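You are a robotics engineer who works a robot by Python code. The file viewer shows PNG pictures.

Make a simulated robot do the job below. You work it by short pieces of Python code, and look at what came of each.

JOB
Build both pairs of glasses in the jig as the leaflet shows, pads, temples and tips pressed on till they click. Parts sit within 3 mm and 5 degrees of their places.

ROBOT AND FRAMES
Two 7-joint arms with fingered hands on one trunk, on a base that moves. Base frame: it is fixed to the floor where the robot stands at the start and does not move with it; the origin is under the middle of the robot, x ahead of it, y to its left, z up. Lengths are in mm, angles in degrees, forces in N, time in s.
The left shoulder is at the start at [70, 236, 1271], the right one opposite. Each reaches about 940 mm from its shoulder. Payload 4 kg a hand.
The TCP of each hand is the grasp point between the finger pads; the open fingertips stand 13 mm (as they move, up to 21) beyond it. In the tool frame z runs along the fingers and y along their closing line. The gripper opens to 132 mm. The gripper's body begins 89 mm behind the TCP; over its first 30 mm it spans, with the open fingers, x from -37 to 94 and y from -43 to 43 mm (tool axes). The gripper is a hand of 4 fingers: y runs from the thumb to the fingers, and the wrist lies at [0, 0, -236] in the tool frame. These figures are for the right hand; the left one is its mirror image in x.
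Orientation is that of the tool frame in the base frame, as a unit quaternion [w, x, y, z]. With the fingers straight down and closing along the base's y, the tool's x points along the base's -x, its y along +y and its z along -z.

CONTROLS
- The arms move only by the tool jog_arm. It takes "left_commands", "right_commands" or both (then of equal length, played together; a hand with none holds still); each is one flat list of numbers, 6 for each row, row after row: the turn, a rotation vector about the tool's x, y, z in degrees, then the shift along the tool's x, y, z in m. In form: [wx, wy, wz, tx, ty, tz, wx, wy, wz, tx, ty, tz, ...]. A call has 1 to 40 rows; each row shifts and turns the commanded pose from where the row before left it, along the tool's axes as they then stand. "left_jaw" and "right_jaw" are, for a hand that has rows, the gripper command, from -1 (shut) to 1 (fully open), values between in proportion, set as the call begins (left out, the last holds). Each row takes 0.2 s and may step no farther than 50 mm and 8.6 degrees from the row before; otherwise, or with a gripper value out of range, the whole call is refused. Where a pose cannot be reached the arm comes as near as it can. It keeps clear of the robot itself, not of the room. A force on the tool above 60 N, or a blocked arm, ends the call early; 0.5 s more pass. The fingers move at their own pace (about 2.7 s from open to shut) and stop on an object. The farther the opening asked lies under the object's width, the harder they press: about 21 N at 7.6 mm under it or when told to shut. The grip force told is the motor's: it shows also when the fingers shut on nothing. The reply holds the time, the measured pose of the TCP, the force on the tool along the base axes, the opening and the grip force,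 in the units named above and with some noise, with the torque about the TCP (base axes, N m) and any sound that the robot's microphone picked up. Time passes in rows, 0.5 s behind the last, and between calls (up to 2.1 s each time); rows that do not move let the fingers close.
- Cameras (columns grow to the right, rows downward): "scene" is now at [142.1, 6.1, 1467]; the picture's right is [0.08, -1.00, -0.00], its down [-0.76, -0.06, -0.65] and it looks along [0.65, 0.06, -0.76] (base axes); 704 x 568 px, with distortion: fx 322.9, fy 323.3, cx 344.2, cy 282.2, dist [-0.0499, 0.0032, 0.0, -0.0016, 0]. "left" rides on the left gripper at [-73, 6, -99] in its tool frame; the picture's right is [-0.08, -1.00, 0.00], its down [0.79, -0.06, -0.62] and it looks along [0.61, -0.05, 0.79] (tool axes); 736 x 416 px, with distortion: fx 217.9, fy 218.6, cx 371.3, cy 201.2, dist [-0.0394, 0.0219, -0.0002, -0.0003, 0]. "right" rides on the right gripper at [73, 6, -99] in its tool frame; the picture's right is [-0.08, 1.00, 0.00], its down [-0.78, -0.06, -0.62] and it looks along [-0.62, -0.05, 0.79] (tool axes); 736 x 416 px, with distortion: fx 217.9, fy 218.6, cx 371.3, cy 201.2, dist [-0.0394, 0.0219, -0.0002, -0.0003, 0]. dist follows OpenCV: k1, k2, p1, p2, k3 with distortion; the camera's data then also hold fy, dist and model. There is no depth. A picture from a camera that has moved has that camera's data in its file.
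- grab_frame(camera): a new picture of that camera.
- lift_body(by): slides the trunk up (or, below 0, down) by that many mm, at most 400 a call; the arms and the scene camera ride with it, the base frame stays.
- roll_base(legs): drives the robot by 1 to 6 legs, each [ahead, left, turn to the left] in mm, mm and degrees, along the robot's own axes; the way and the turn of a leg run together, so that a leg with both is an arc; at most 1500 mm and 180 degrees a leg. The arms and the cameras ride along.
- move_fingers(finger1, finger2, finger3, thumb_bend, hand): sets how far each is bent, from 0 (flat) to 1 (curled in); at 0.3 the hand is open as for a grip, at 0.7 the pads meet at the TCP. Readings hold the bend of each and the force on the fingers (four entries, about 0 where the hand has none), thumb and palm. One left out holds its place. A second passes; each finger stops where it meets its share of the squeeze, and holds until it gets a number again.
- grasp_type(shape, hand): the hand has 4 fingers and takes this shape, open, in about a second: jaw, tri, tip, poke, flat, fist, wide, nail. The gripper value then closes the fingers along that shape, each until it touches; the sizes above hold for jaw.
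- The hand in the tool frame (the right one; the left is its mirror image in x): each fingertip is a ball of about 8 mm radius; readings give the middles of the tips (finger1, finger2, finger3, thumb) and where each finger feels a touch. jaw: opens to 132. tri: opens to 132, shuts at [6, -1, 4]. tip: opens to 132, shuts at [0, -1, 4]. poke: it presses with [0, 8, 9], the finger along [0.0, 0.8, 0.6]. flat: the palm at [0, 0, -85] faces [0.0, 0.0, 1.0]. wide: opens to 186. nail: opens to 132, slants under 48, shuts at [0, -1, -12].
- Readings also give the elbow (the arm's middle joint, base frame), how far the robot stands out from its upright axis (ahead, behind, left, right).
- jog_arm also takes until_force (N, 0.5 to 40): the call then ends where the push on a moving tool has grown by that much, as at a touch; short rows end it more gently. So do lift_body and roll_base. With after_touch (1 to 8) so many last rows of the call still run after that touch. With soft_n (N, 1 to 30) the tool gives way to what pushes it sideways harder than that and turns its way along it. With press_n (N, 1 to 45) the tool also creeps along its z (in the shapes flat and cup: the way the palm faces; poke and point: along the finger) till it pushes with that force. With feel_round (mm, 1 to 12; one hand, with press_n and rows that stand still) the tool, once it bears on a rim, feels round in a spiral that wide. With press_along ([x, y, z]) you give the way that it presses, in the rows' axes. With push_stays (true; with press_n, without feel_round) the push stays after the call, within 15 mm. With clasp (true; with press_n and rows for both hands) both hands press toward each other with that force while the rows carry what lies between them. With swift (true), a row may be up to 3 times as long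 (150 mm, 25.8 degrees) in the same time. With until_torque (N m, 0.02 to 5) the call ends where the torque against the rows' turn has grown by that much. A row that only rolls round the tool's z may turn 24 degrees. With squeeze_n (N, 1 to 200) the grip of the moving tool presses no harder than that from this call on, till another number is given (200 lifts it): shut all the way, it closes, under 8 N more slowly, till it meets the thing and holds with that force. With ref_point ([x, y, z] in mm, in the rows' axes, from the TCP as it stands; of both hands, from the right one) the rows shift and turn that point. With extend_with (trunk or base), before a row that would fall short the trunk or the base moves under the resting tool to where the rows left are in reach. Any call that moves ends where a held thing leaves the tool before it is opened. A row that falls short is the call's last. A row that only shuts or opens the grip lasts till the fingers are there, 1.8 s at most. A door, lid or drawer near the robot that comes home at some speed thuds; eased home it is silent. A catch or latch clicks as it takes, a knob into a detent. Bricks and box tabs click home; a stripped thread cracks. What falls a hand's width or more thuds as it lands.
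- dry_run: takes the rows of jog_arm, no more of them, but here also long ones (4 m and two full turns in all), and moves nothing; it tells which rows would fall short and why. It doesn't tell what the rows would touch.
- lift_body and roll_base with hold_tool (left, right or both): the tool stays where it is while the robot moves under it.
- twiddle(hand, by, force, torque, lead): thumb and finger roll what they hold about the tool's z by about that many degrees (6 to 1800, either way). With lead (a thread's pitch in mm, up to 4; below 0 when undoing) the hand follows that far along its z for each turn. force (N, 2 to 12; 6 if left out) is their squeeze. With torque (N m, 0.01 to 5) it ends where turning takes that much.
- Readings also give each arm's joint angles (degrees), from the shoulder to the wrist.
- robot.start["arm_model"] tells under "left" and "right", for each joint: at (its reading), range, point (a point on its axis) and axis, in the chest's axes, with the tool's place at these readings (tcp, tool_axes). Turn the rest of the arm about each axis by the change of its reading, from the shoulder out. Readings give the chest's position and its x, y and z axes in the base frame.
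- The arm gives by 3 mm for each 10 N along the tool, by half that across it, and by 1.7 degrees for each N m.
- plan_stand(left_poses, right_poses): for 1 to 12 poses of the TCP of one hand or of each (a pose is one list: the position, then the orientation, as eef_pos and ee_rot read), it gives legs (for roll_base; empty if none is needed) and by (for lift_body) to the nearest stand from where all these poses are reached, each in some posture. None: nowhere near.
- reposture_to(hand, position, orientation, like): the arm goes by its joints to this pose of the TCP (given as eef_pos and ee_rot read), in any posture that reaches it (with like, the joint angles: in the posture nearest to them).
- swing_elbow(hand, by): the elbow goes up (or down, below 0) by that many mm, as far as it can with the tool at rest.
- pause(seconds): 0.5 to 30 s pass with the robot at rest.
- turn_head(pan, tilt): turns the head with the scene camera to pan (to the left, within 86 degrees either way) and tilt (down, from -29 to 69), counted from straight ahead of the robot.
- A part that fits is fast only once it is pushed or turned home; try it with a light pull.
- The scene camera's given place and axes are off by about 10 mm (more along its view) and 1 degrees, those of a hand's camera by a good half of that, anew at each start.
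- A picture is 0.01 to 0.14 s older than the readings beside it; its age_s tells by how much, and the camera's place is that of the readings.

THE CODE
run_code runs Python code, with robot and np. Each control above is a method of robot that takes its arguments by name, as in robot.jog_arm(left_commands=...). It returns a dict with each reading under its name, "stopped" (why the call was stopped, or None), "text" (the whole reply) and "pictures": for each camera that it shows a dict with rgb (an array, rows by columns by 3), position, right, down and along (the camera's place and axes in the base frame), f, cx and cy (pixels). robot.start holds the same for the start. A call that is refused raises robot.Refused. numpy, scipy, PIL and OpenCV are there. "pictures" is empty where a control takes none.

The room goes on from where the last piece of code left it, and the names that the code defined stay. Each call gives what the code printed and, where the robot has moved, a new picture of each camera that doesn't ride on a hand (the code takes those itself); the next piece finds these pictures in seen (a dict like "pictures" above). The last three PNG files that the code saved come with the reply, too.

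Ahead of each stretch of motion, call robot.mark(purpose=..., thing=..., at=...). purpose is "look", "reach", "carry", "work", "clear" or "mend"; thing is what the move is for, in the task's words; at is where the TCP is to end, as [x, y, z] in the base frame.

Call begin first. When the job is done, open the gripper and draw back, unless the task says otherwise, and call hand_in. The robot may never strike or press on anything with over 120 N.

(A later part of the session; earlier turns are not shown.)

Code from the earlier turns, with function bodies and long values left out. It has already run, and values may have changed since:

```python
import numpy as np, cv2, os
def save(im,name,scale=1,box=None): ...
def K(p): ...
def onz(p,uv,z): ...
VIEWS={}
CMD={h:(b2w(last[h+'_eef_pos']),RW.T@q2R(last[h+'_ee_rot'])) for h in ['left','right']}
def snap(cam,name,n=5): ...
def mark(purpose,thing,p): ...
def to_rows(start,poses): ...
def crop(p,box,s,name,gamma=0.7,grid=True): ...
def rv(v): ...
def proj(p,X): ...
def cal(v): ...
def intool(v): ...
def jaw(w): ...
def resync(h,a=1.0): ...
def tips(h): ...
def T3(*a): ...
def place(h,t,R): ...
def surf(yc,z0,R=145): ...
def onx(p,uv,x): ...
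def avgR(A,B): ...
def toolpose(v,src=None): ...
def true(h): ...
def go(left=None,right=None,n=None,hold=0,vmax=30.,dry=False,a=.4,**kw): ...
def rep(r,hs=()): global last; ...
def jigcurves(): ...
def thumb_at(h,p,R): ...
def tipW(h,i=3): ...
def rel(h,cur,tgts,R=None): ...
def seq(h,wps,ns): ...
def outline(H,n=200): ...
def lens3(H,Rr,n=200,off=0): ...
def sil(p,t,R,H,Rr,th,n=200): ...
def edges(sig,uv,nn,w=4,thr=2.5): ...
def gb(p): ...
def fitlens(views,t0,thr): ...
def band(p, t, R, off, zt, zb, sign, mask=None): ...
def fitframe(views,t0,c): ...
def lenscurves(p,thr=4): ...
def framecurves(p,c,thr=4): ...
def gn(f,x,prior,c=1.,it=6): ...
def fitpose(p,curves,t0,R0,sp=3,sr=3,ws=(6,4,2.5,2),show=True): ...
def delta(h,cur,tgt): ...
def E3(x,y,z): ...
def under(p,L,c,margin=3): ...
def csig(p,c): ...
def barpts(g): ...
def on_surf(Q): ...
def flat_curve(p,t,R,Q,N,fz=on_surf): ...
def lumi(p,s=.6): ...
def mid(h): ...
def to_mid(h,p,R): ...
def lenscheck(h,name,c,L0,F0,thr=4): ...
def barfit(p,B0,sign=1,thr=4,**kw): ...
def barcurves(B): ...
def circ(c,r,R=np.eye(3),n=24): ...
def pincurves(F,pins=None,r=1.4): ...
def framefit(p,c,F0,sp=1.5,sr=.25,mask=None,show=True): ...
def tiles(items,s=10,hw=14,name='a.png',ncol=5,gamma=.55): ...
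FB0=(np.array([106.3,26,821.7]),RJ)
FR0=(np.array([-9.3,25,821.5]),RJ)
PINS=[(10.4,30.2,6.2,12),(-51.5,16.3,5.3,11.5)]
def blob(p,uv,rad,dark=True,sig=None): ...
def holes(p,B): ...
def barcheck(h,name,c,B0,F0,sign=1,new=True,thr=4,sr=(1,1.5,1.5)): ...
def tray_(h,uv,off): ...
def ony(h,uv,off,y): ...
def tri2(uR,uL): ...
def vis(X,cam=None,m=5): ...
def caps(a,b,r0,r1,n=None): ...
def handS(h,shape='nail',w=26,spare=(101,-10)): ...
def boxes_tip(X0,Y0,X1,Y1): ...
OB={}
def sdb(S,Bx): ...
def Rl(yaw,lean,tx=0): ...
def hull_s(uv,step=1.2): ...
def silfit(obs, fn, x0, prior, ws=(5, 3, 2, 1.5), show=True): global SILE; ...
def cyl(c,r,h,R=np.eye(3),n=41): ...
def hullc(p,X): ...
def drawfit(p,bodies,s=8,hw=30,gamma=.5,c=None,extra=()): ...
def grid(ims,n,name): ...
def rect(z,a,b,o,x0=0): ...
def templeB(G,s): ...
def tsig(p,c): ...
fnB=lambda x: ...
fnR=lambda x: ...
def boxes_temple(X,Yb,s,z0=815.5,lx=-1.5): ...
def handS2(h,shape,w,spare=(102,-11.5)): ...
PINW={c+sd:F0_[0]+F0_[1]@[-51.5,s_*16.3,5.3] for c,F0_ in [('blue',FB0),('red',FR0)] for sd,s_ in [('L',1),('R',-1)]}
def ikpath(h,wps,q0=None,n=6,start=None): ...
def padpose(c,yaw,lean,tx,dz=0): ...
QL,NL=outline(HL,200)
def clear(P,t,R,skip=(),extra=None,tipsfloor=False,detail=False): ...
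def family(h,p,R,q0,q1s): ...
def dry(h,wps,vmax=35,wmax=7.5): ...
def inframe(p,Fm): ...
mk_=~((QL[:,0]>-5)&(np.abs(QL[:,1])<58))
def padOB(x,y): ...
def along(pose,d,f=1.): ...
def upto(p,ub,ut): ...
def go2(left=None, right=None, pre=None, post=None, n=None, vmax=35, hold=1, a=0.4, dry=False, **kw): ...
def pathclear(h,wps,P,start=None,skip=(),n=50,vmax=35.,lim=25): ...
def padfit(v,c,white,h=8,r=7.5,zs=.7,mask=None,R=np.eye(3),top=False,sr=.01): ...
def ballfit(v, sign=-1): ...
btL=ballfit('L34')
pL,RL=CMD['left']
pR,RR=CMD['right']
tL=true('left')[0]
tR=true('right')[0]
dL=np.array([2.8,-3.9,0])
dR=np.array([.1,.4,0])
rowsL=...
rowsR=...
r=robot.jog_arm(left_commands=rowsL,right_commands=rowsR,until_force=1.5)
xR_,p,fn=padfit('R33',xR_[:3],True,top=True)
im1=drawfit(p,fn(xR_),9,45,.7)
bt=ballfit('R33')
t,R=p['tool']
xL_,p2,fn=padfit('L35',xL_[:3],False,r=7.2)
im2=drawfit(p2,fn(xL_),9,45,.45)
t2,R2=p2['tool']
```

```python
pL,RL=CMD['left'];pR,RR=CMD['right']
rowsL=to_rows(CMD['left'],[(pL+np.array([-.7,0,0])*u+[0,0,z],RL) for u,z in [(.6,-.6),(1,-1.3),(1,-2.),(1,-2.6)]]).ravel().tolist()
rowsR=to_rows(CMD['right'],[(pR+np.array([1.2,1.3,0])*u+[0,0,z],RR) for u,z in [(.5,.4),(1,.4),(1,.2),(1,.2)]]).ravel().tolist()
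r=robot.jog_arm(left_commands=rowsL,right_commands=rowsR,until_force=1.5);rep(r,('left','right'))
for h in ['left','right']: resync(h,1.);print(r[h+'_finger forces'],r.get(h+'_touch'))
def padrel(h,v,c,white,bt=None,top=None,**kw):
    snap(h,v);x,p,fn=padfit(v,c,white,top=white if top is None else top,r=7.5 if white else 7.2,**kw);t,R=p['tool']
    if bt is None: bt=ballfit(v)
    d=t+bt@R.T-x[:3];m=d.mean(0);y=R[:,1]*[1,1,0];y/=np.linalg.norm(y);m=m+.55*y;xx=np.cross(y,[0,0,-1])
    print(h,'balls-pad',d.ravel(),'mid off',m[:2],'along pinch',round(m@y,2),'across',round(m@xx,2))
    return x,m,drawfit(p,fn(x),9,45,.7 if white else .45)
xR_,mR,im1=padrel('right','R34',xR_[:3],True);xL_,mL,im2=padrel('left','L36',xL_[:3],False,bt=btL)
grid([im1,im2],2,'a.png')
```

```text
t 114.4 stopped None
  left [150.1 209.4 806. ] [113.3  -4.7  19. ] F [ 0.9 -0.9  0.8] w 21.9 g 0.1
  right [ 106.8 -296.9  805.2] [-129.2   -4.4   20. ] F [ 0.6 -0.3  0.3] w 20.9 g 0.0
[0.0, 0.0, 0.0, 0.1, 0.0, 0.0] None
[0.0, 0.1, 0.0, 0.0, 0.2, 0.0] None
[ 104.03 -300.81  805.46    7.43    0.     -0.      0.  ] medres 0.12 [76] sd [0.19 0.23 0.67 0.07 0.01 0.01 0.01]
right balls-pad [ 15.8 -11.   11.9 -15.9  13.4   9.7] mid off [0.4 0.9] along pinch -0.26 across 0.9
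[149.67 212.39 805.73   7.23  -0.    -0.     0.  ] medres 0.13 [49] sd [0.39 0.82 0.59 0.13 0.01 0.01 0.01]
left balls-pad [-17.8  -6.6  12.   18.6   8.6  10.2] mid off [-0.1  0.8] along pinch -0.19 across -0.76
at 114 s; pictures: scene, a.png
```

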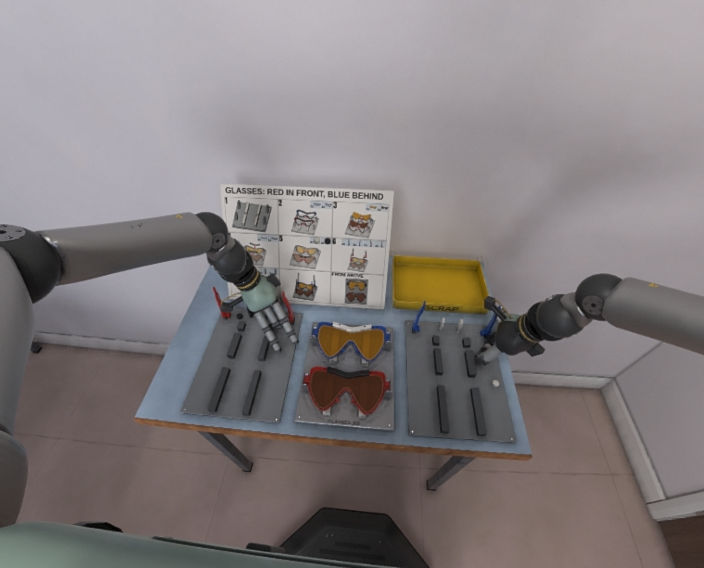

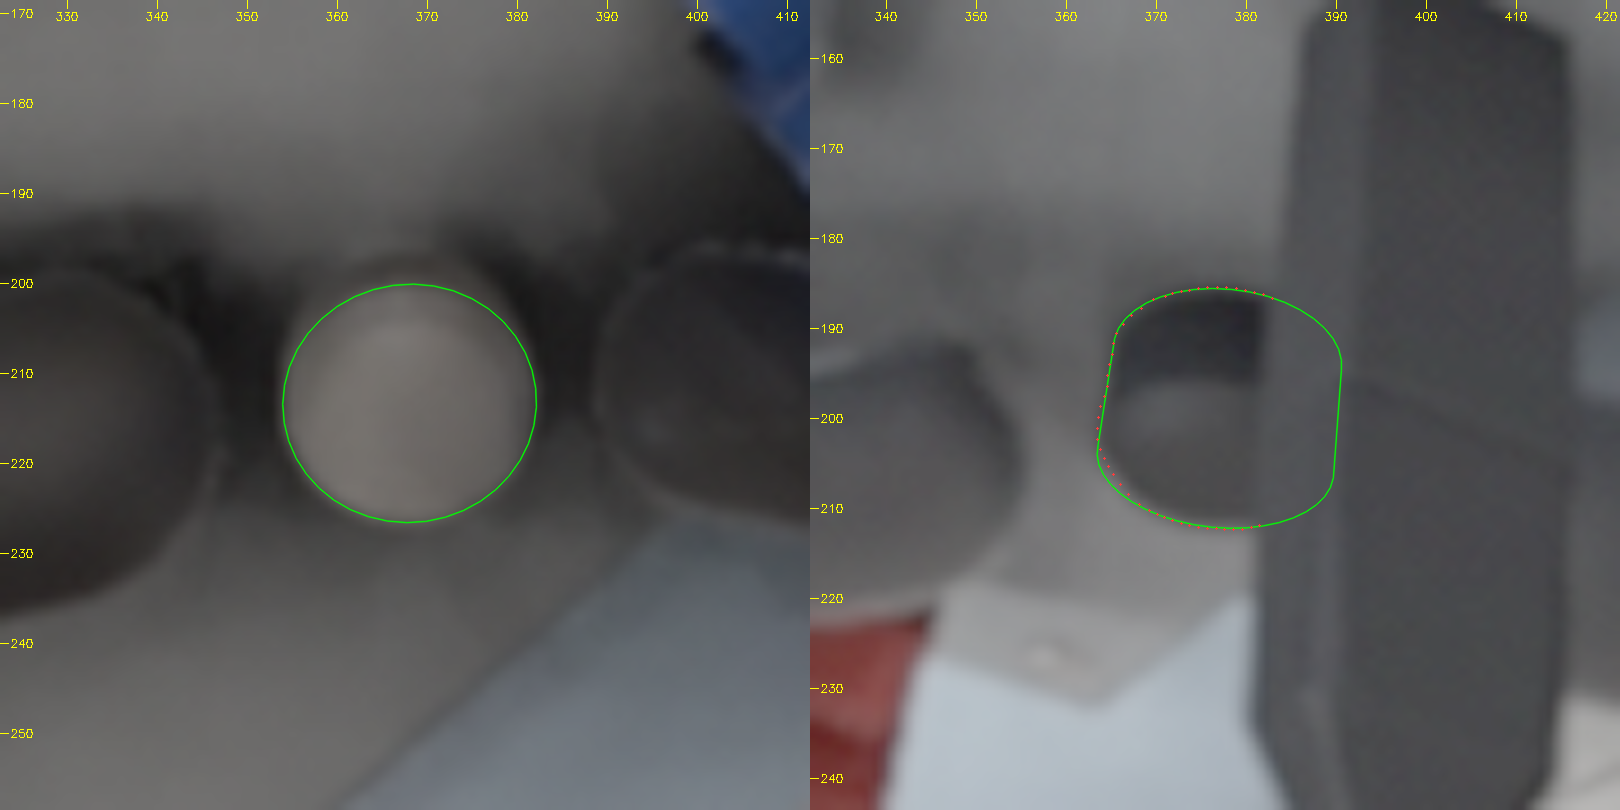

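```python
r=go(left=CMD['left'],right=CMD['right'],n=1,hold=5,a=0,left_jaw=jaw(8),right_jaw=jaw(8),squeeze_n=7)
for h in ['left','right']: print(r[h+'_bend'],r.get(h+'_touch'))
snap('left','L37');snap('right','R35')
save(np.hstack([crop(VIEWS['R35'],(325,175,415,255),9,None,gamma=.7),crop(VIEWS['L37'],(330,165,420,245),9,None,gamma=.45)]),'a.png')
```

```text
t 117.4 stopped None
  err [-0.4 -0.3  0.2] [-0.  0. -0.]
  left [149.7 209.1 806.2] [113.3  -4.7  19. ] F [0.1 0.  1.2] M [ 24.1 105.4  40. ] w 8.9 g 2.5 ff [0.6, 2.5, 0.0, 0.0, 2.5, 0.0] q [  84.   40. -112.   76.  -49.   15.  -27.]
    tips [ -0.2  10.6 -10.8   0.2 -15.4 -13.5] W [139.3 208.7 817.2 163.2 219.5 817.7] spare [95.3 -5.7 94.2 -4.8]
  err [-0.1 -0.1 -0. ] [-0.  -0.1  0.1]
  right [ 106.7 -297.   805.2] [-129.2   -4.5   20. ] F [-0.6 -0.   2.6] M [-12.9   5.8  30. ] w 10.1 g 2.7 ff [0.0, 3.0, 0.0, 0.0, 2.6, 0.0] q [  81.   57. -110.   98.  -43.   -8.  165.]
    tips [  0.5  11.5 -11.    0.7 -15.  -13.3] W [ 112.9 -306.3  816.6   91.9 -289.9  816.7] spare [91.1 -2.5 90.9 -2.5]
[0.1, 0.73, 0.11, 0.89] [[-25.6, 94.0, 0.9], [-1.9, 5.9, -6.7], None, [-2.1, -8.2, -7.3]]
[0.12, 0.73, 0.14, 0.56] [None, [-3.8, 5.4, -6.8], None, [-3.5, -9.0, -6.9]]
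at 117 s; pictures: scene, a.png
```

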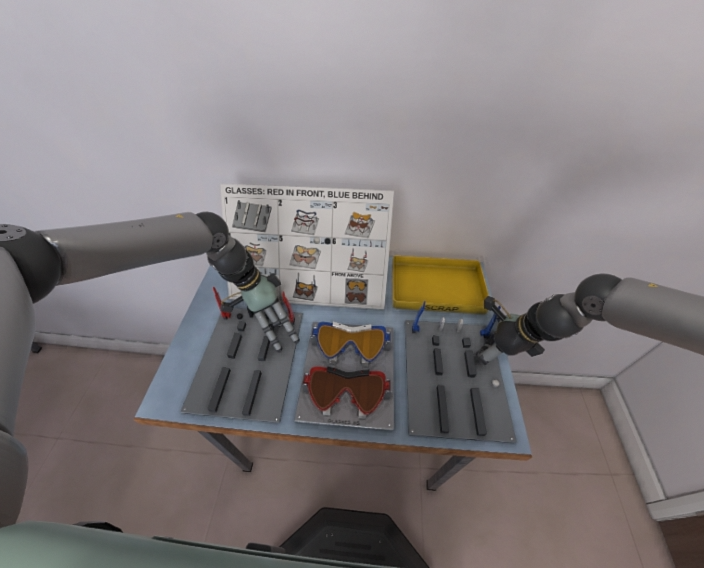

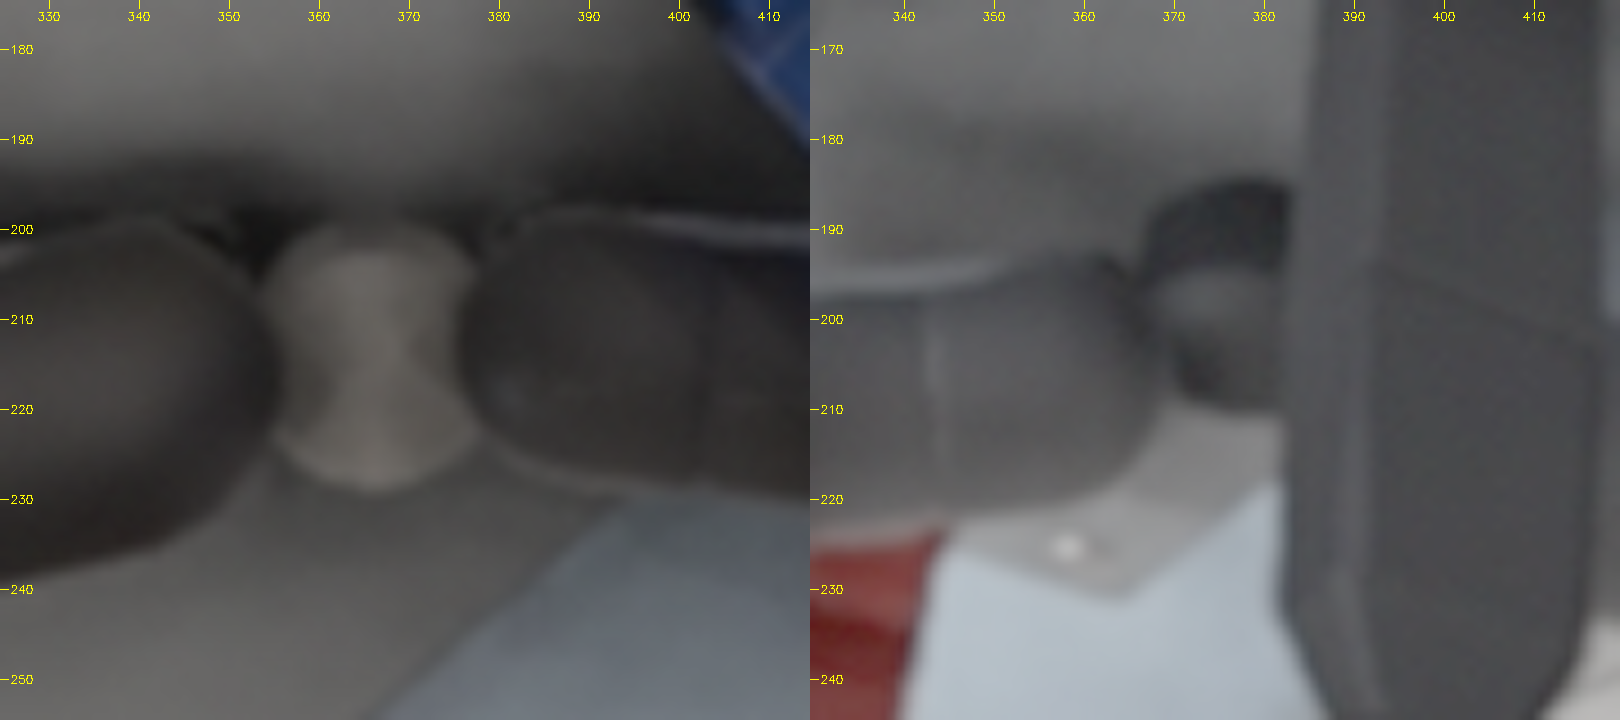

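```python
dn=CMD['right'][1].T@[0,0,-1];print(dn,CMD['left'][1].T@[0,0,-1])
r=go(left=CMD['left'],right=CMD['right'],n=1,hold=3,a=0,left_jaw=jaw(4.5),right_jaw=jaw(4.5),squeeze_n=6,press_n=4,press_along=dn.tolist())
for h in ['left','right']: print(r[h+'_bend'],r.get(h+'_touch'))
snap('left','L38');snap('right','R36')
save(np.hstack([crop(VIEWS['R36'],(325,175,415,255),9,None,gamma=.7),crop(VIEWS['L38'],(330,165,420,245),9,None,gamma=.45)]),'a.png')
```

```text
[-0.3 -0.1  0.9] [-0.3 -0.1  0.9]
t 118.8 stopped None
  left [149.1 208.7 806.8] [113.3  -5.1  18.9] F [-2.1 -0.3  3.1] M [-44.3 229.2  10. ] w 8.1 g 5.7 ff [2.6, 4.9, 0.0, 0.1, 5.2, 0.0] q [  84.   40. -112.   76.  -49.   15.  -27.]
    tips [ -0.2  10.6 -10.8   0.2 -15.4 -13.5] W [138.8 208.2 817.9 162.6 219.1 818.2] spare [92.1 -3.9 77.8  4.7]
  right [ 106.5 -297.   804.8] [-129.2   -4.5   20. ] F [-0.4  0.9  2.8] M [-31.6  -1.3  10. ] w 9.9 g 6.2 ff [0.1, 5.9, 0.0, 0.1, 5.3, 0.0] q [  81.   57. -110.   98.  -43.   -8.  165.]
    tips [  0.5  11.5 -11.    0.7 -15.  -13.3] W [ 112.7 -306.3  816.2   91.7 -290.   816.3] spare [82.7  2.  77.1  2.9]
[0.12, 0.73, 0.26, 0.89] [[-23.9, 91.8, 2.2], [-3.5, 5.5, -6.4], None, [-0.8, -7.8, -6.2]]
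[0.21, 0.73, 0.26, 0.56] [None, [-4.6, 5.7, -5.5], None, [-3.4, -9.1, -5.5]]
at 119 s; pictures: scene, a.png
```

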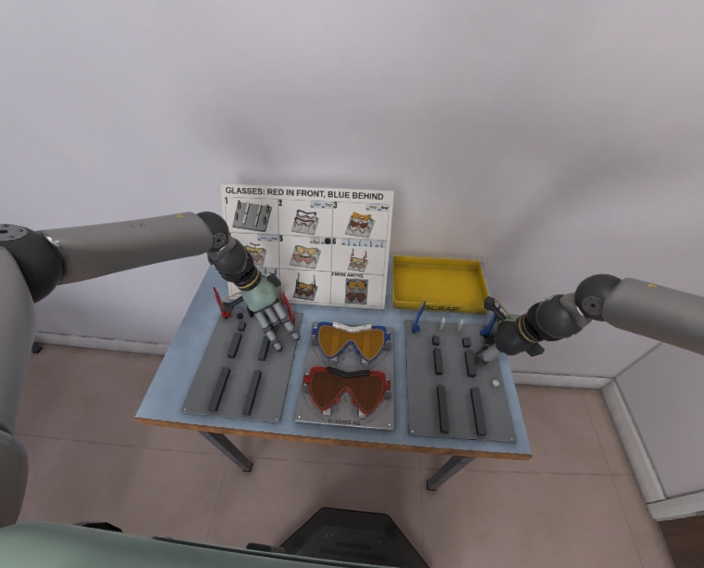

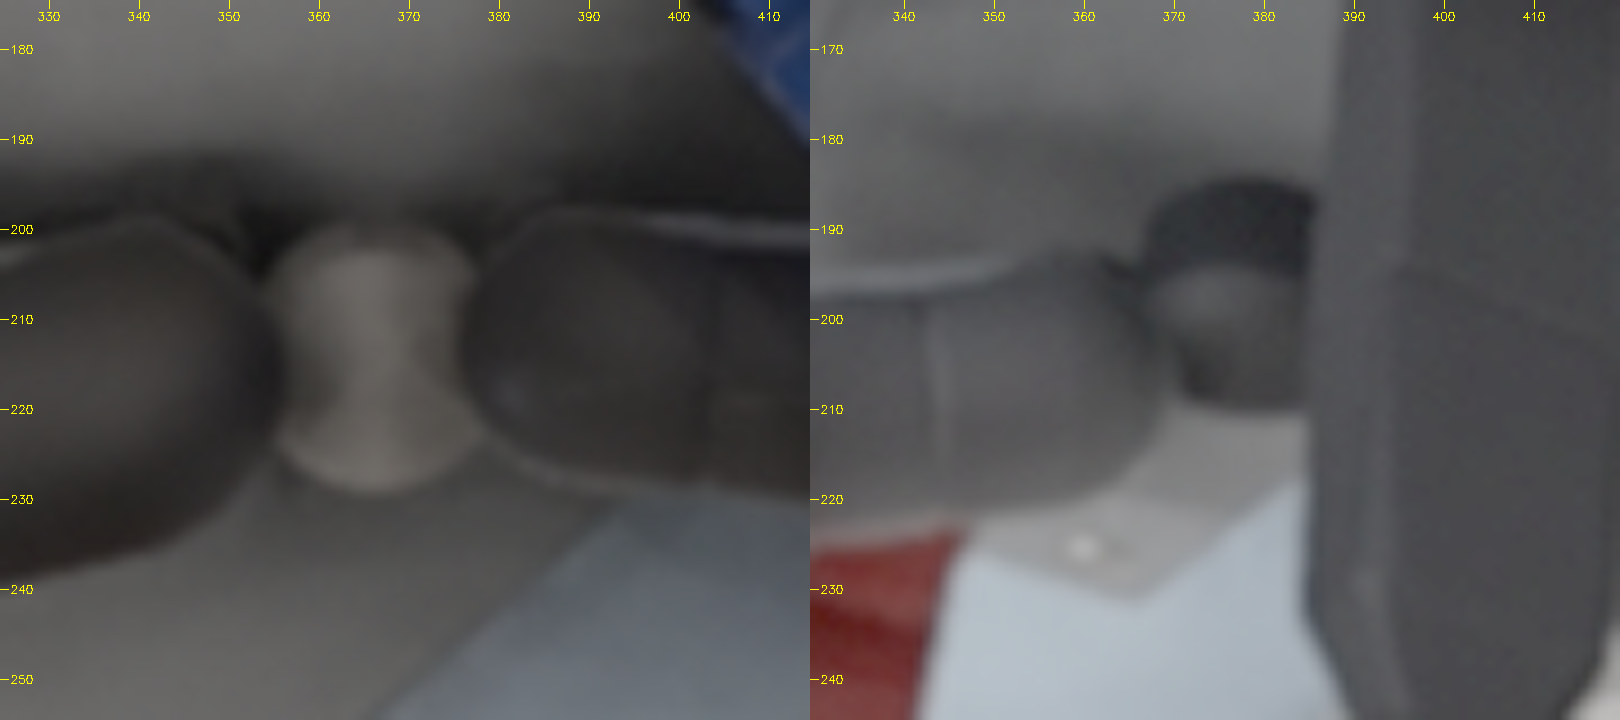

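```python
pL,RL=CMD['left'];pR,RR=CMD['right']
mark('carry','nose pads',pR+[0,0,28])
r=go(left=along((pL,RL),28,.25),right=along((pR,RR),28,.25),n=5,hold=1,a=1.)
for h in ['left','right']: print(r[h+'_bend'],r.get(h+'_touch'))
snap('left','L39');snap('right','R37')
save(np.hstack([crop(VIEWS['R37'],(325,165,415,255),9,None,gamma=.7),crop(VIEWS['L39'],(330,155,420,245),9,None,gamma=.45)]),'a.png')
```

```text
t 120.5 stopped None
  err [ 0.6  1.  -0.7] [0.  0.4 0. ]
  left [149.4 212.1 834. ] [113.4  -4.8  18.9] F [-0.2 -0.1 -0.2] M [12.9 -5.8 10. ] w 8.2 g 6.3 ff [0.0, 4.8, 0.1, 0.0, 4.6, 0.1] q [  87.   42. -111.   79.  -52.   15.  -26.]
    tips [ -0.2  10.6 -10.8   0.2 -15.4 -13.5] W [139.  211.6 845.  162.8 222.4 845.6] spare [78.9  2.8 76.5  3.5]
  err [ 0.5 -0.4 -0.5] [-0.   0.1 -0. ]
  right [ 105.  -298.9  832.3] [-129.2   -4.4   20. ] F [ 0.3  0.1 -0.1] M [-29.3  20.9   0. ] w 8.7 g 2.8 ff [0.0, 2.3, 0.1, 0.0, 2.2, 0.1] q [  83.   59. -108.  101.  -47.   -8.  166.]
    tips [  0.5  11.5 -11.    0.7 -15.  -13.3] W [ 111.2 -308.2  843.6   90.2 -291.9  843.8] spare [92.6 -4.1 90.1 -2.6]
[0.26, 0.73, 0.27, 0.89] [None, [-2.7, 6.2, -6.2], None, [-0.8, -7.7, -5.8]]
[0.13, 0.73, 0.14, 0.56] [None, [-4.2, 5.9, -6.3], None, [-4.9, -7.8, -4.3]]
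at 120 s; pictures: scene, a.png
```

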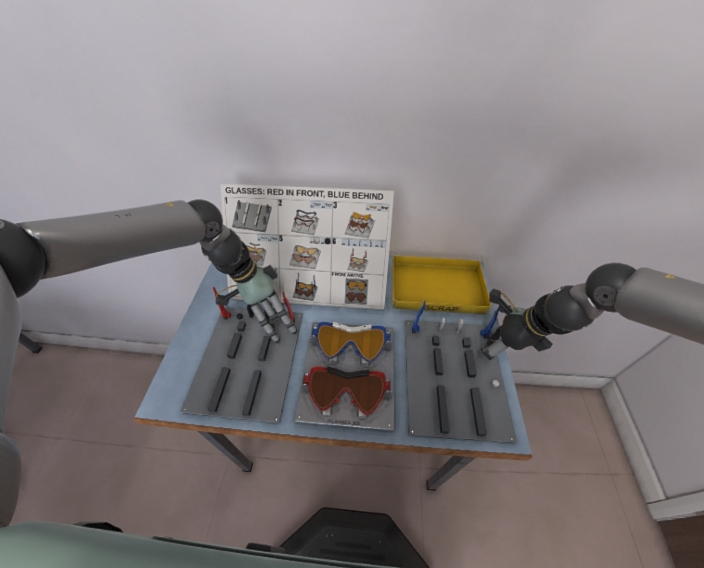

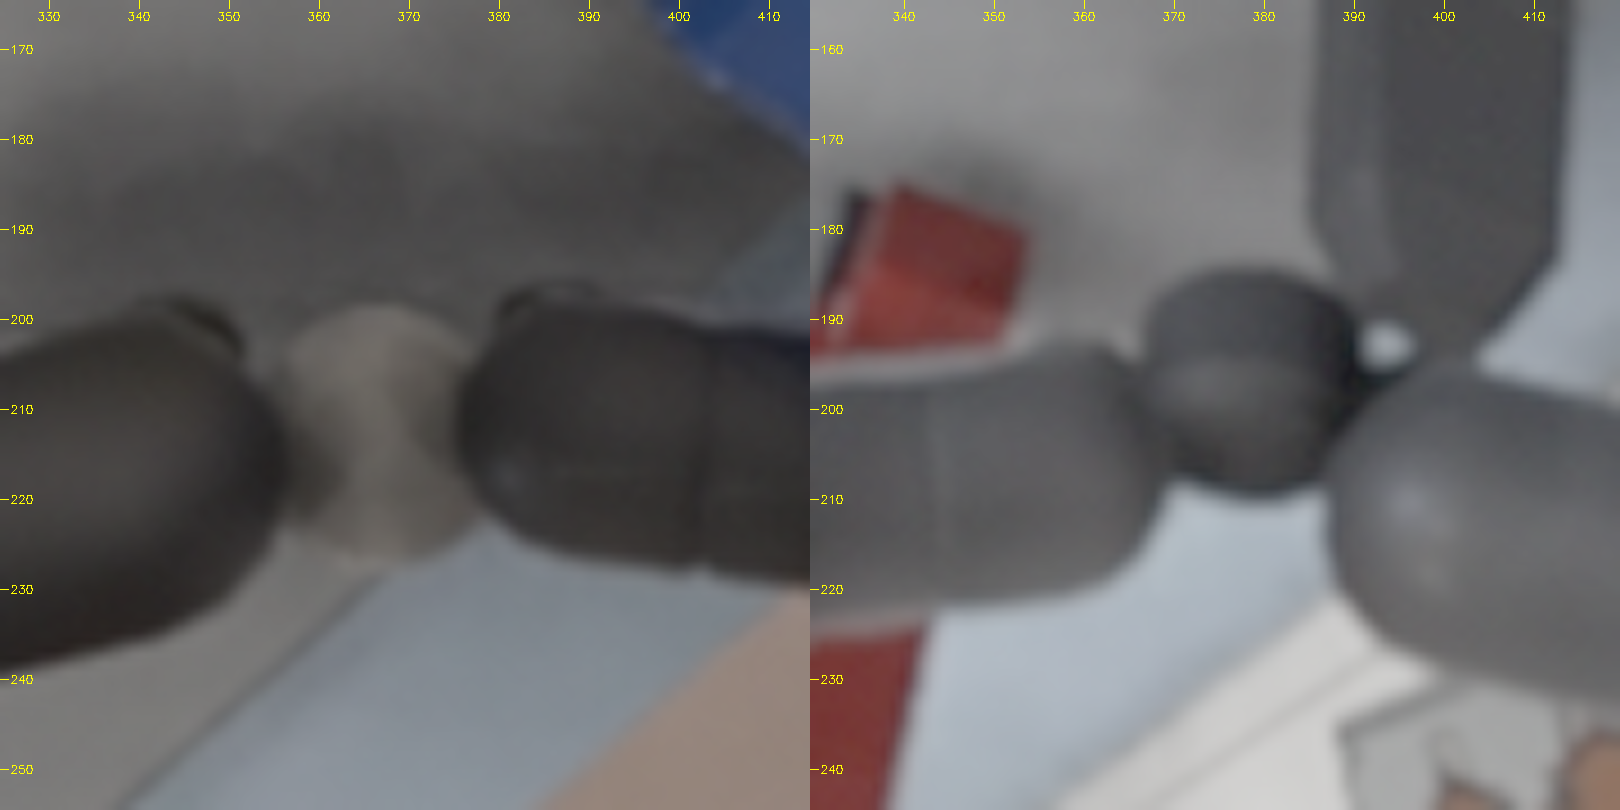

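```python
FV={}
for v,c,F0_ in [('R29','blue',FB0),('R30','blue',FB0),('R26','blue',FB0),('L31','red',FR0),('L33','red',FR0),('L25','red',FR0),('R19','blue',FB0),('L33b','blue',FB0)]:
    p=cal(v.rstrip('b') if v=='L33b' else v);FV[v]=inframe(p,framefit(p,c,F0_,mask=mk_,show=False))
I0=(np.zeros(3),np.eye(3))
it=[(FV[v],np.array([-51.5,s_*16.3,8]),pincurves(I0,PINS[1:])+[circ([-51.5,s_*16.3,5.3],4)]) for v,s_ in [('R29',-1),('R30',-1),('R26',-1),('R19',-1),('L31',1),('L33',1),('L25',1),('L33b',1),('R29',1),('R30',1),('R19',1),('L25',-1)]]
tiles(it,s=14,hw=16,ncol=4,name='a.png',gamma=.55)
tiles([(a,b,[]) for a,b,c in it],s=14,hw=16,ncol=4,name='b.png',gamma=.55)
```

```text
at 120 s; pictures: a.png, b.png
```

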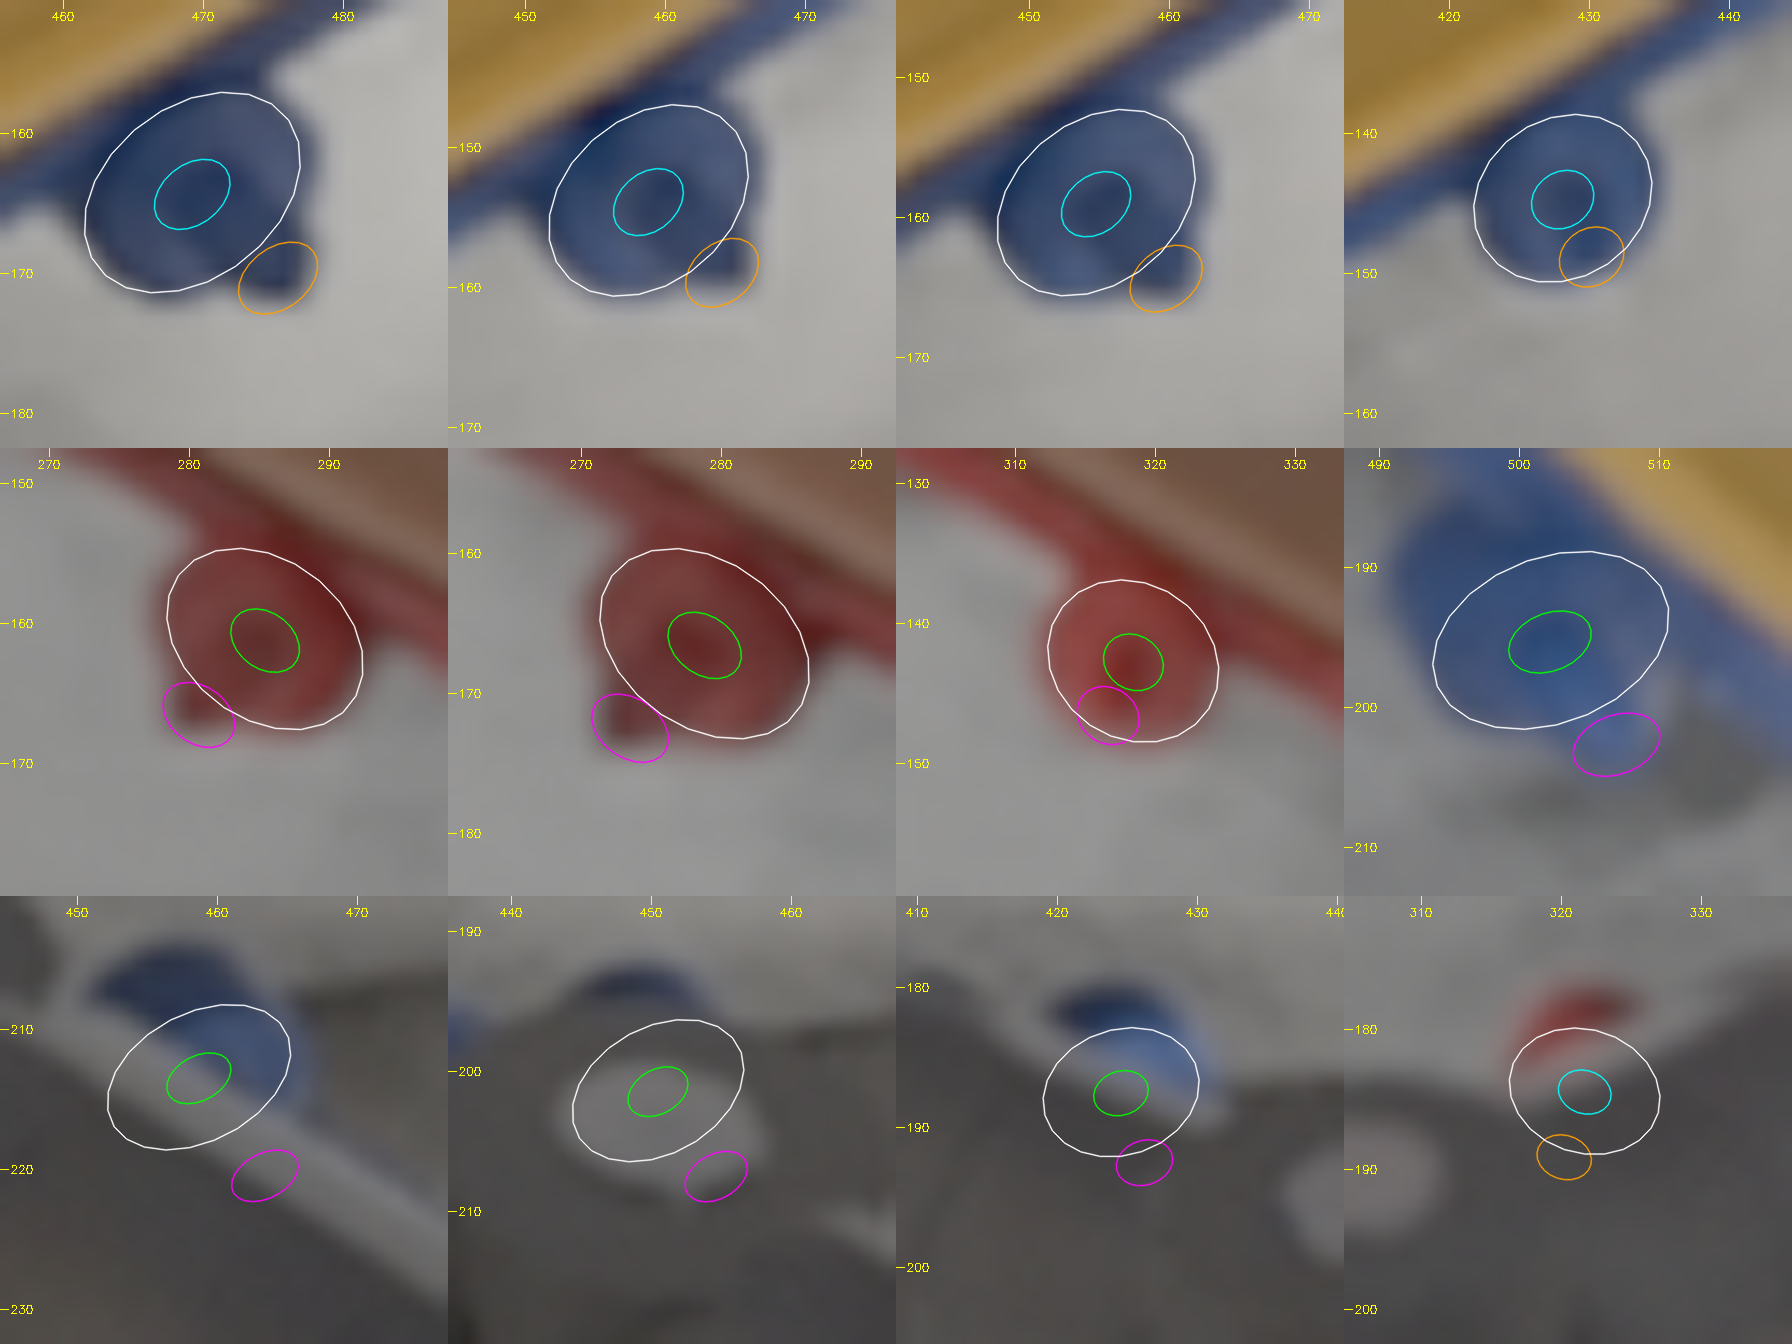

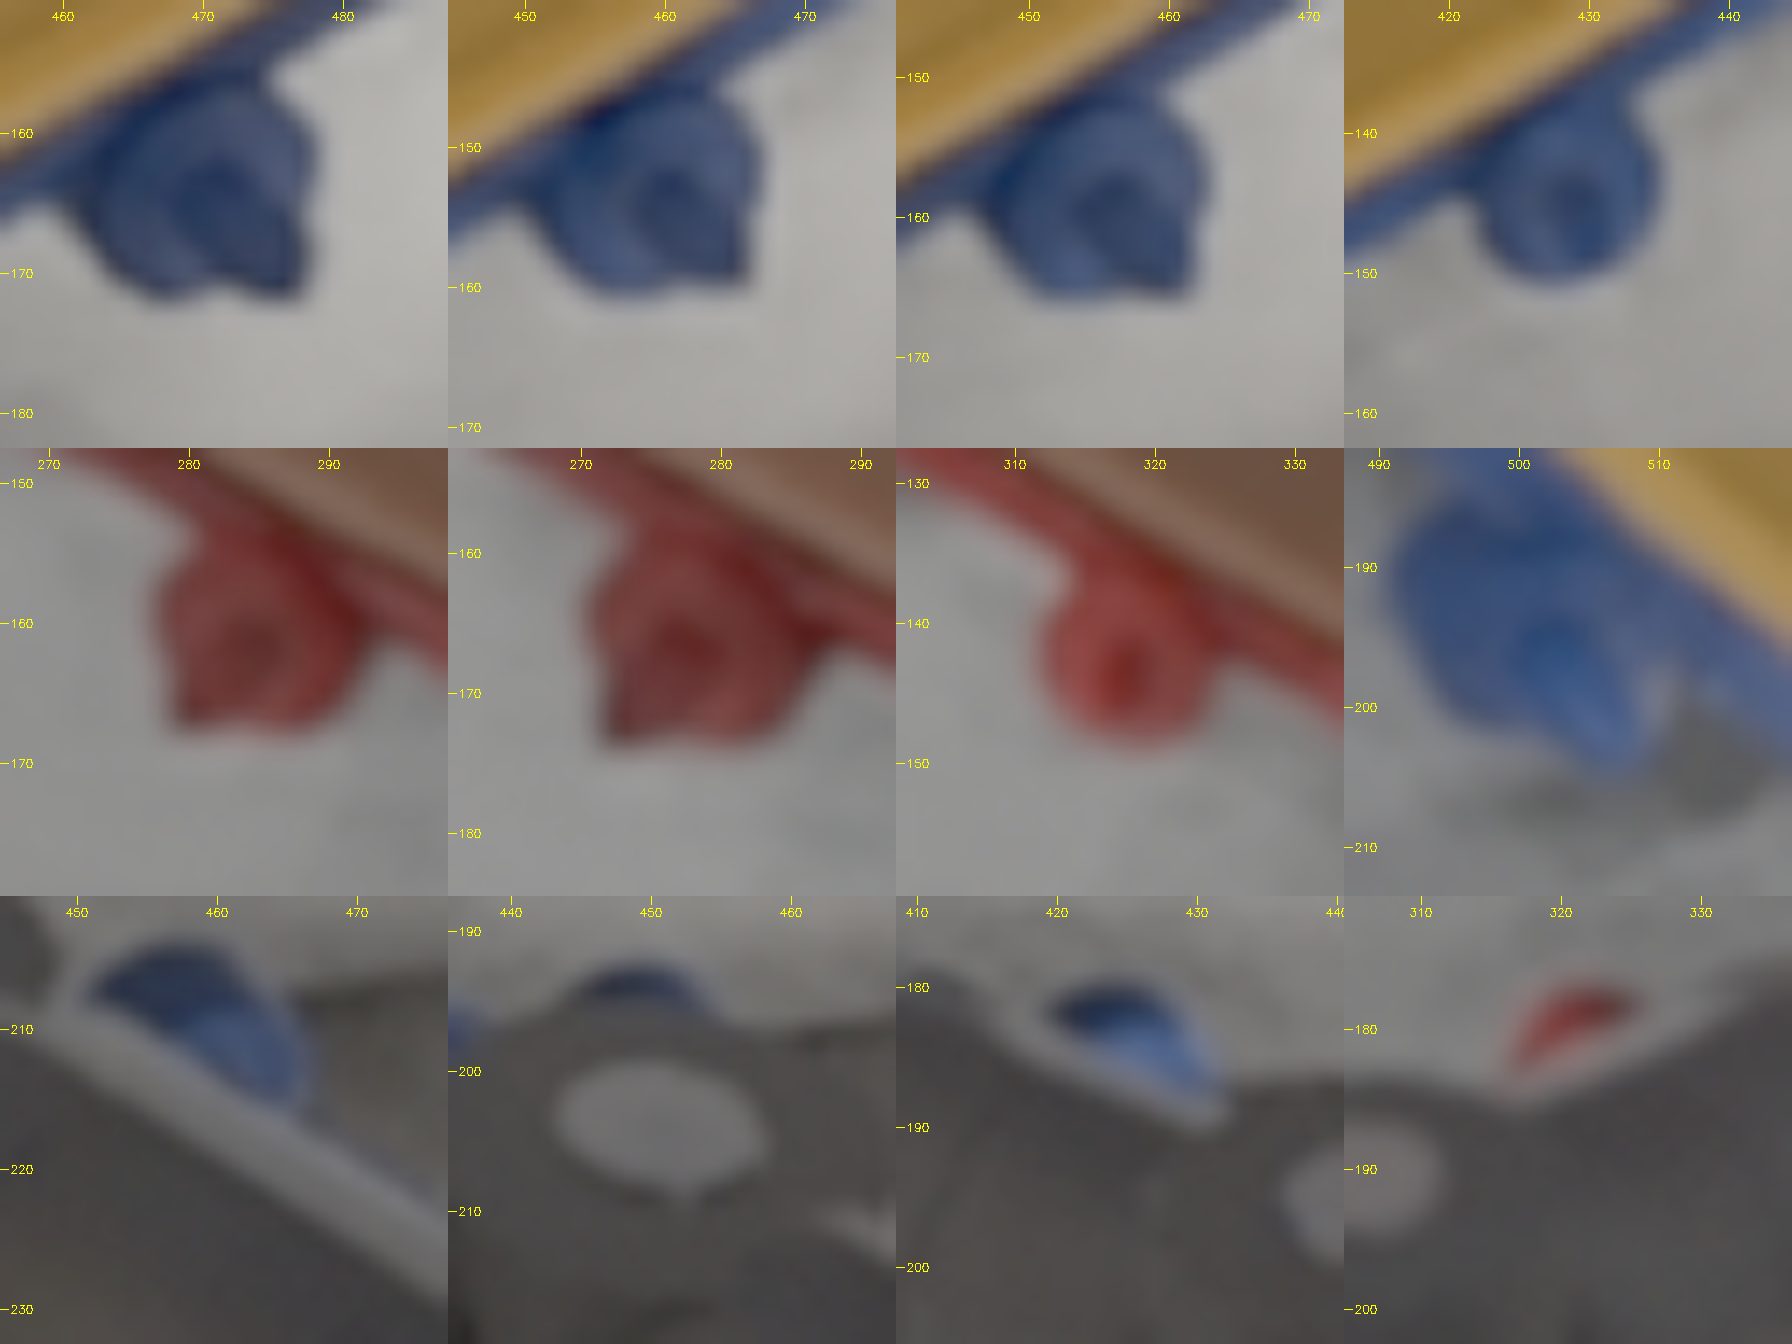

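```python
PINS[1]=(-51.7,16.25,5.5,12)
for nm,F0_ in [('blue',FB0),('red',FR0)]:
    x0,y0,z0=F0_[0];L=[]
    for y in np.arange(-78,78,3.):
        ya=abs(y+1.5);zz=z0+140-np.sqrt(140**2-ya**2)
        sel=QL[np.abs(np.abs(QL[:,1])-ya)<4]
        if len(sel): L.append([x0+sel[:,0].min()-3,x0+sel[:,0].max(),y0+y,y0+y+3,800,zz+2.9])
        if ya<47: xa=np.interp(ya,[0,10,30,47],[-4.1,-3,3,3.5]);L.append([x0+xa,x0+xa+11.7,y0+y,y0+y+3,800,zz+11.8])
        elif ya<70: L.append([x0,x0+14,y0+y,y0+y+3,800,zz+3])
    for s_ in [1,-1]:
        y=sorted([y0+s_*76,y0+s_*93]);L.append([x0-22.3-14,x0-22.3+14,*y,800,z0+30])
        y=sorted([y0+s_*81.5,y0+s_*85.5]);L.append([x0-22.3-4.5,x0-22.3+4.5,*y,800,z0+38])
        y=sorted([y0+s_*28.5,y0+s_*44.6]);L.append([x0-80,x0+17,*y,800,z0+3])
    OB[nm]=L
def padin(h,v,white,c0=None,zs=1.0,show=True,sr=.01):
    # pad bottom centre in W (camera-consistent), from the visible rim between the tips
    p=cal(v);t,R=p['tool'];T=np.array(VIEWS[v]['tips'])
    if c0 is None: c0=t+R@((T[1]+T[3])/2+[0,1.2,0])+[0,0,-11.5]
    sg=lumi(p);u0=proj(p,c0+[0,0,4])[0]
    x=c0
    return c0
pd=lambda x,h=6.3: [np.vstack([cyl(x[:3],x[3],h,rv(x[4:7])),circ(x[:3]+rv(x[4:7])[:,2]*8,x[3]*.55,rv(x[4:7]),21)[:-1]])]
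def absig(p,u):
    s=lumi(p);return s
def padheld(v,c0,r,sgn,zs=.8,tilt=.01,hw=5.5):
    # sgn=(sign at the near rim, sign at the far rim): +1 if the pad is brighter than what lies behind it
    p=cal(v);s=lumi(p);t,R=p['tool'];obs=[]
    for k,sg in zip([-1,1],sgn):
        if sg: obs.append((p,s*sg,1.2,lambda q,Nn,X,k=k:(Nn[:,1]*k>.62)))
    x=silfit(obs,pd,[*c0,r,0,0,0],[2,2,zs,.05,tilt,tilt,.01],ws=(4,3,2,1.5));return x,p
t,R=cal('R37')['tool'];T=np.array(VIEWS['R37']['tips']);c0=t+R@((T[1]+T[3])/2+[0,1.2,0])+[0,0,-12.3]
xhR,p=padheld('R37',c0,7.45,(1,-1));print(c0,'in tool',R.T@(xhR[:3]-t));im1=drawfit(p,pd(xhR),12,30,.7)
t2,R2=cal('L39')['tool'];T=np.array(VIEWS['L39']['tips']);c0=t2+R2@((T[1]+T[3])/2+[0,1.,0])+[0,0,-12]
xhL,p2=padheld('L39',c0,7.3,(-1,-1),tilt=4);print(c0,'in tool',R2.T@(xhL[:3]-t2));im2=drawfit(p2,pd(xhL),12,30,.45)
grid([im1,im2],2,'a.png')
PH_R=handS2('right','nail',9,(91,-3.3))
for k in ['blueL','blueR']:
    for yaw in [-100,-92,-85,-78]:
        R_=Rl(yaw,20,-4.4);print(k,yaw,clear(PH_R,PINW[k]-R_@R.T@(xhR[:3]-t),R_,detail=True)[:2], clear({'s':PH_R['spare']},PINW[k]-R_@R.T@(xhR[:3]-t),R_,detail=True)[:2])
```

```text
[ 100.21 -302.13  831.59    7.45    0.     -0.      0.  ] medres 0.56 [11, 12] sd [0.31 0.48 0.76 0.05 0.01 0.01 0.01]
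[ 101.6 -300.8  831.5] in tool [-5.4 -1.8 -1.4]
[149.24 215.78 834.01   7.31  -5.8   -3.65   0.  ] medres 0.24 [23, 20] sd [0.5  0.89 0.64 0.05 2.49 3.06 0.01]
[150.  216.6 833.4] in tool [-3.3 -1.3 -1.2]
blueL -100 [(2.9, 'blue', 'tipT'), (7.4, 'red', 'thumb')] [(3.4, 'blue', 's'), (16.3, 'mat', 's')]
blueL -92 [(3.8, 'blue', 'tipT'), (9.0, 'red', 'thumb')] [(9.2, 'blue', 's'), (16.3, 'mat', 's')]
blueL -85 [(4.4, 'blue', 'tipF'), (10.6, 'red', 'thumb')] [(9.6, 'blue', 's'), (16.3, 'mat', 's')]
blueL -78 [(4.2, 'blue', 'tipF'), (12.7, 'red', 'thumb')] [(8.4, 'blue', 's'), (16.3, 'mat', 's')]
blueR -100 [(-0.8, 'blue', 'spare'), (10.0, 'red', 'thumb')] [(-0.8, 'blue', 's'), (16.3, 'mat', 's')]
blueR -92 [(1.0, 'blue', 'spare'), (8.3, 'red', 'thumb')] [(1.0, 'blue', 's'), (16.3, 'mat', 's')]
blueR -85 [(4.4, 'blue', 'tipT'), (7.1, 'red', 'thumb')] [(4.8, 'blue', 's'), (16.3, 'mat', 's')]
blueR -78 [(3.6, 'blue', 'tipT'), (6.8, 'red', 'thumb')] [(7.9, 'blue', 's'), (16.3, 'mat', 's')]
at 120 s; pictures: a.png
```

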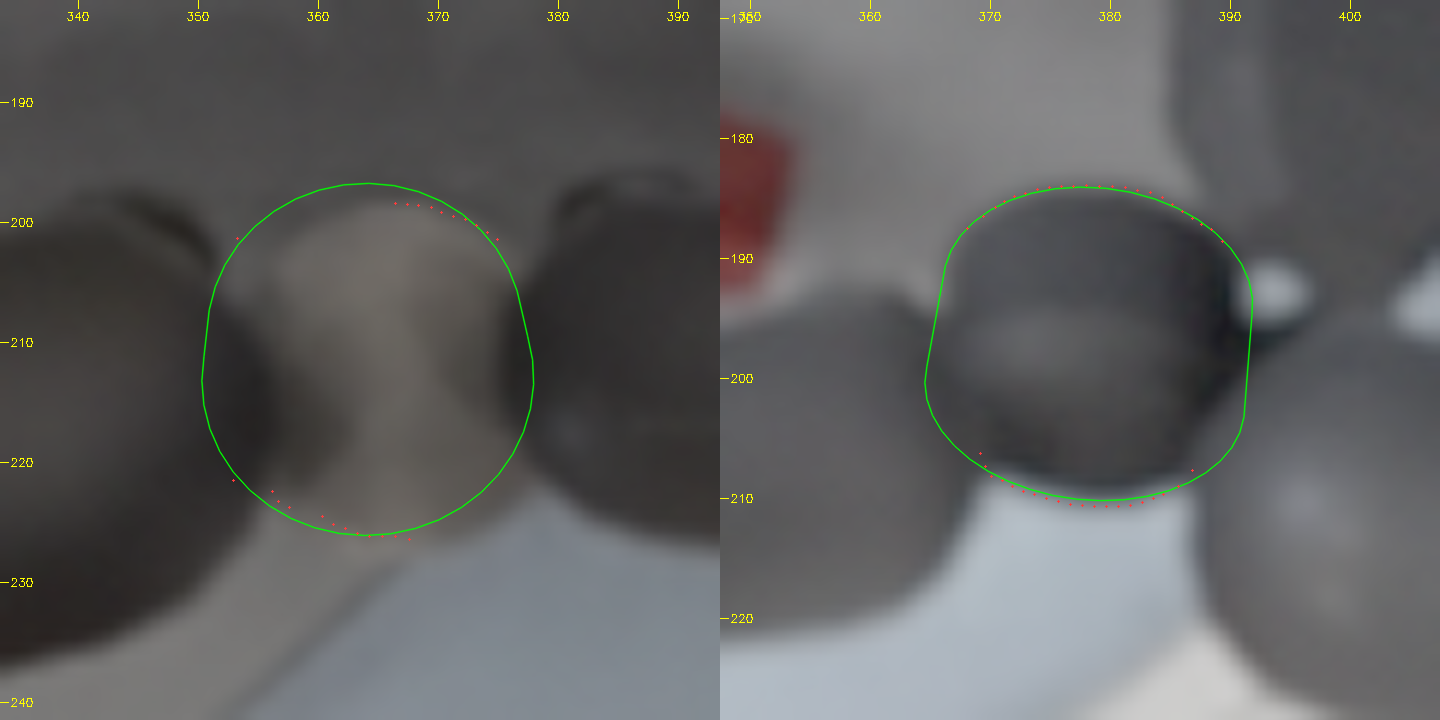

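```python
PINW={c+sd:F0_[0]+F0_[1]@[-51.7,s_*16.25,5.5] for c,F0_ in [('blue',FB0),('red',FR0)] for sd,s_ in [('L',1),('R',-1)]}
offR=np.array([-4.6,-.4,-1.6])
def atpose(c,R,off): return (np.array(c,float)-R@off,R)
OB.pop('pW2',None);OB.pop('pB2',None)
Rp=Rl(-86,20,-4.4)
wpR=[(np.array([88,-306,868.]),Rl(-126,20,-4.4)),(np.array([25,-270,885.]),Rl(-112,20,-4.4)),(np.array([8,-130,890.]),Rl(-95,20,-4.4)),(np.array([30,-10,885.]),Rl(-88,20,-4.4)),atpose(PINW['blueL']+[0,-3,35],Rp,offR),atpose(PINW['blueL']+[0,0,12],Rp,offR)]
bb=pathclear('right',wpR,handS2('right','nail',9,(85,0)))
if min(v[0] for v in bb.values())>7:
    mark('carry','white nose pad',wpR[-1][0])
    r=go2(right=wpR,vmax=28,hold=2)
    print(r.get('right_touch'));snap('right','R38');crop(VIEWS['R38'],(0,0,736,416),2,'b.png',gamma=.6);crop(VIEWS['R38'],(325,165,415,255),10,'a.png',gamma=.7)
```

```text
right clear: {'tBlueR': (-0.4, 'spare', 9), 'scrap': (15.7, 'spare', 0), 'mat': (21.1, 'spare', 0), 'blue': (11.5, 'spare', 49), 'red': (16.6, 'thumb', 49)}
at 120 s; pictures: none, as the robot has not moved
```

```python
wpR=[(np.array([88,-310,866.]),Rl(-129,20,-4.4)),(np.array([42,-314,885.]),Rl(-124,20,-4.4)),(np.array([8,-260,890.]),Rl(-110,20,-4.4)),(np.array([6,-130,890.]),Rl(-95,20,-4.4)),(np.array([30,-10,885.]),Rl(-88,20,-4.4)),atpose(PINW['blueL']+[0,-3,35],Rp,offR),atpose(PINW['blueL']+[0,0,12],Rp,offR)]
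bb=pathclear('right',wpR,handS2('right','nail',9,(85,0)),n=70)
if min(v[0] for v in bb.values())>7:
    mark('carry','white nose pad',wpR[-1][0])
    r=go2(right=wpR,vmax=28,hold=2)
    print(r.get('right_touch'));snap('right','R38');crop(VIEWS['R38'],(0,0,736,416),2,'b.png',gamma=.6);crop(VIEWS['R38'],(325,165,415,255),10,'a.png',gamma=.7)
```

```text
right clear: {'tBlueR': (10.0, 'tipF', 0), 'scrap': (15.5, 'spare', 0), 'mat': (20.0, 'spare', 0), 'blue': (11.5, 'spare', 69), 'red': (16.6, 'thumb', 69)}
rows {'right': 20} every row is in reach
t 122.9 stopped stopped in row 10 (right hand): the held thing left the tool; the commanded pose is now the measured one
  right [   5.3 -215.1  890.4] [-104.5   -4.5   20.2] F [-0.4  0.2 -0.7] w 4.6 g 4.7 ff [0.0, 0.0, 0.1, 0.1, 0.0, 0.1] q [  89.   61. -107.  122.  -54.   -8.  160.]
    tips [ -0.2   6.8 -13.3  -0.4 -12.9 -13.2] W [   9.7 -221.2  903.3   -9.4 -216.4  901.6] spare [99.5 -8.6 99.  -8.9]
None
at 123 s; pictures: scene, b.png, a.png
```

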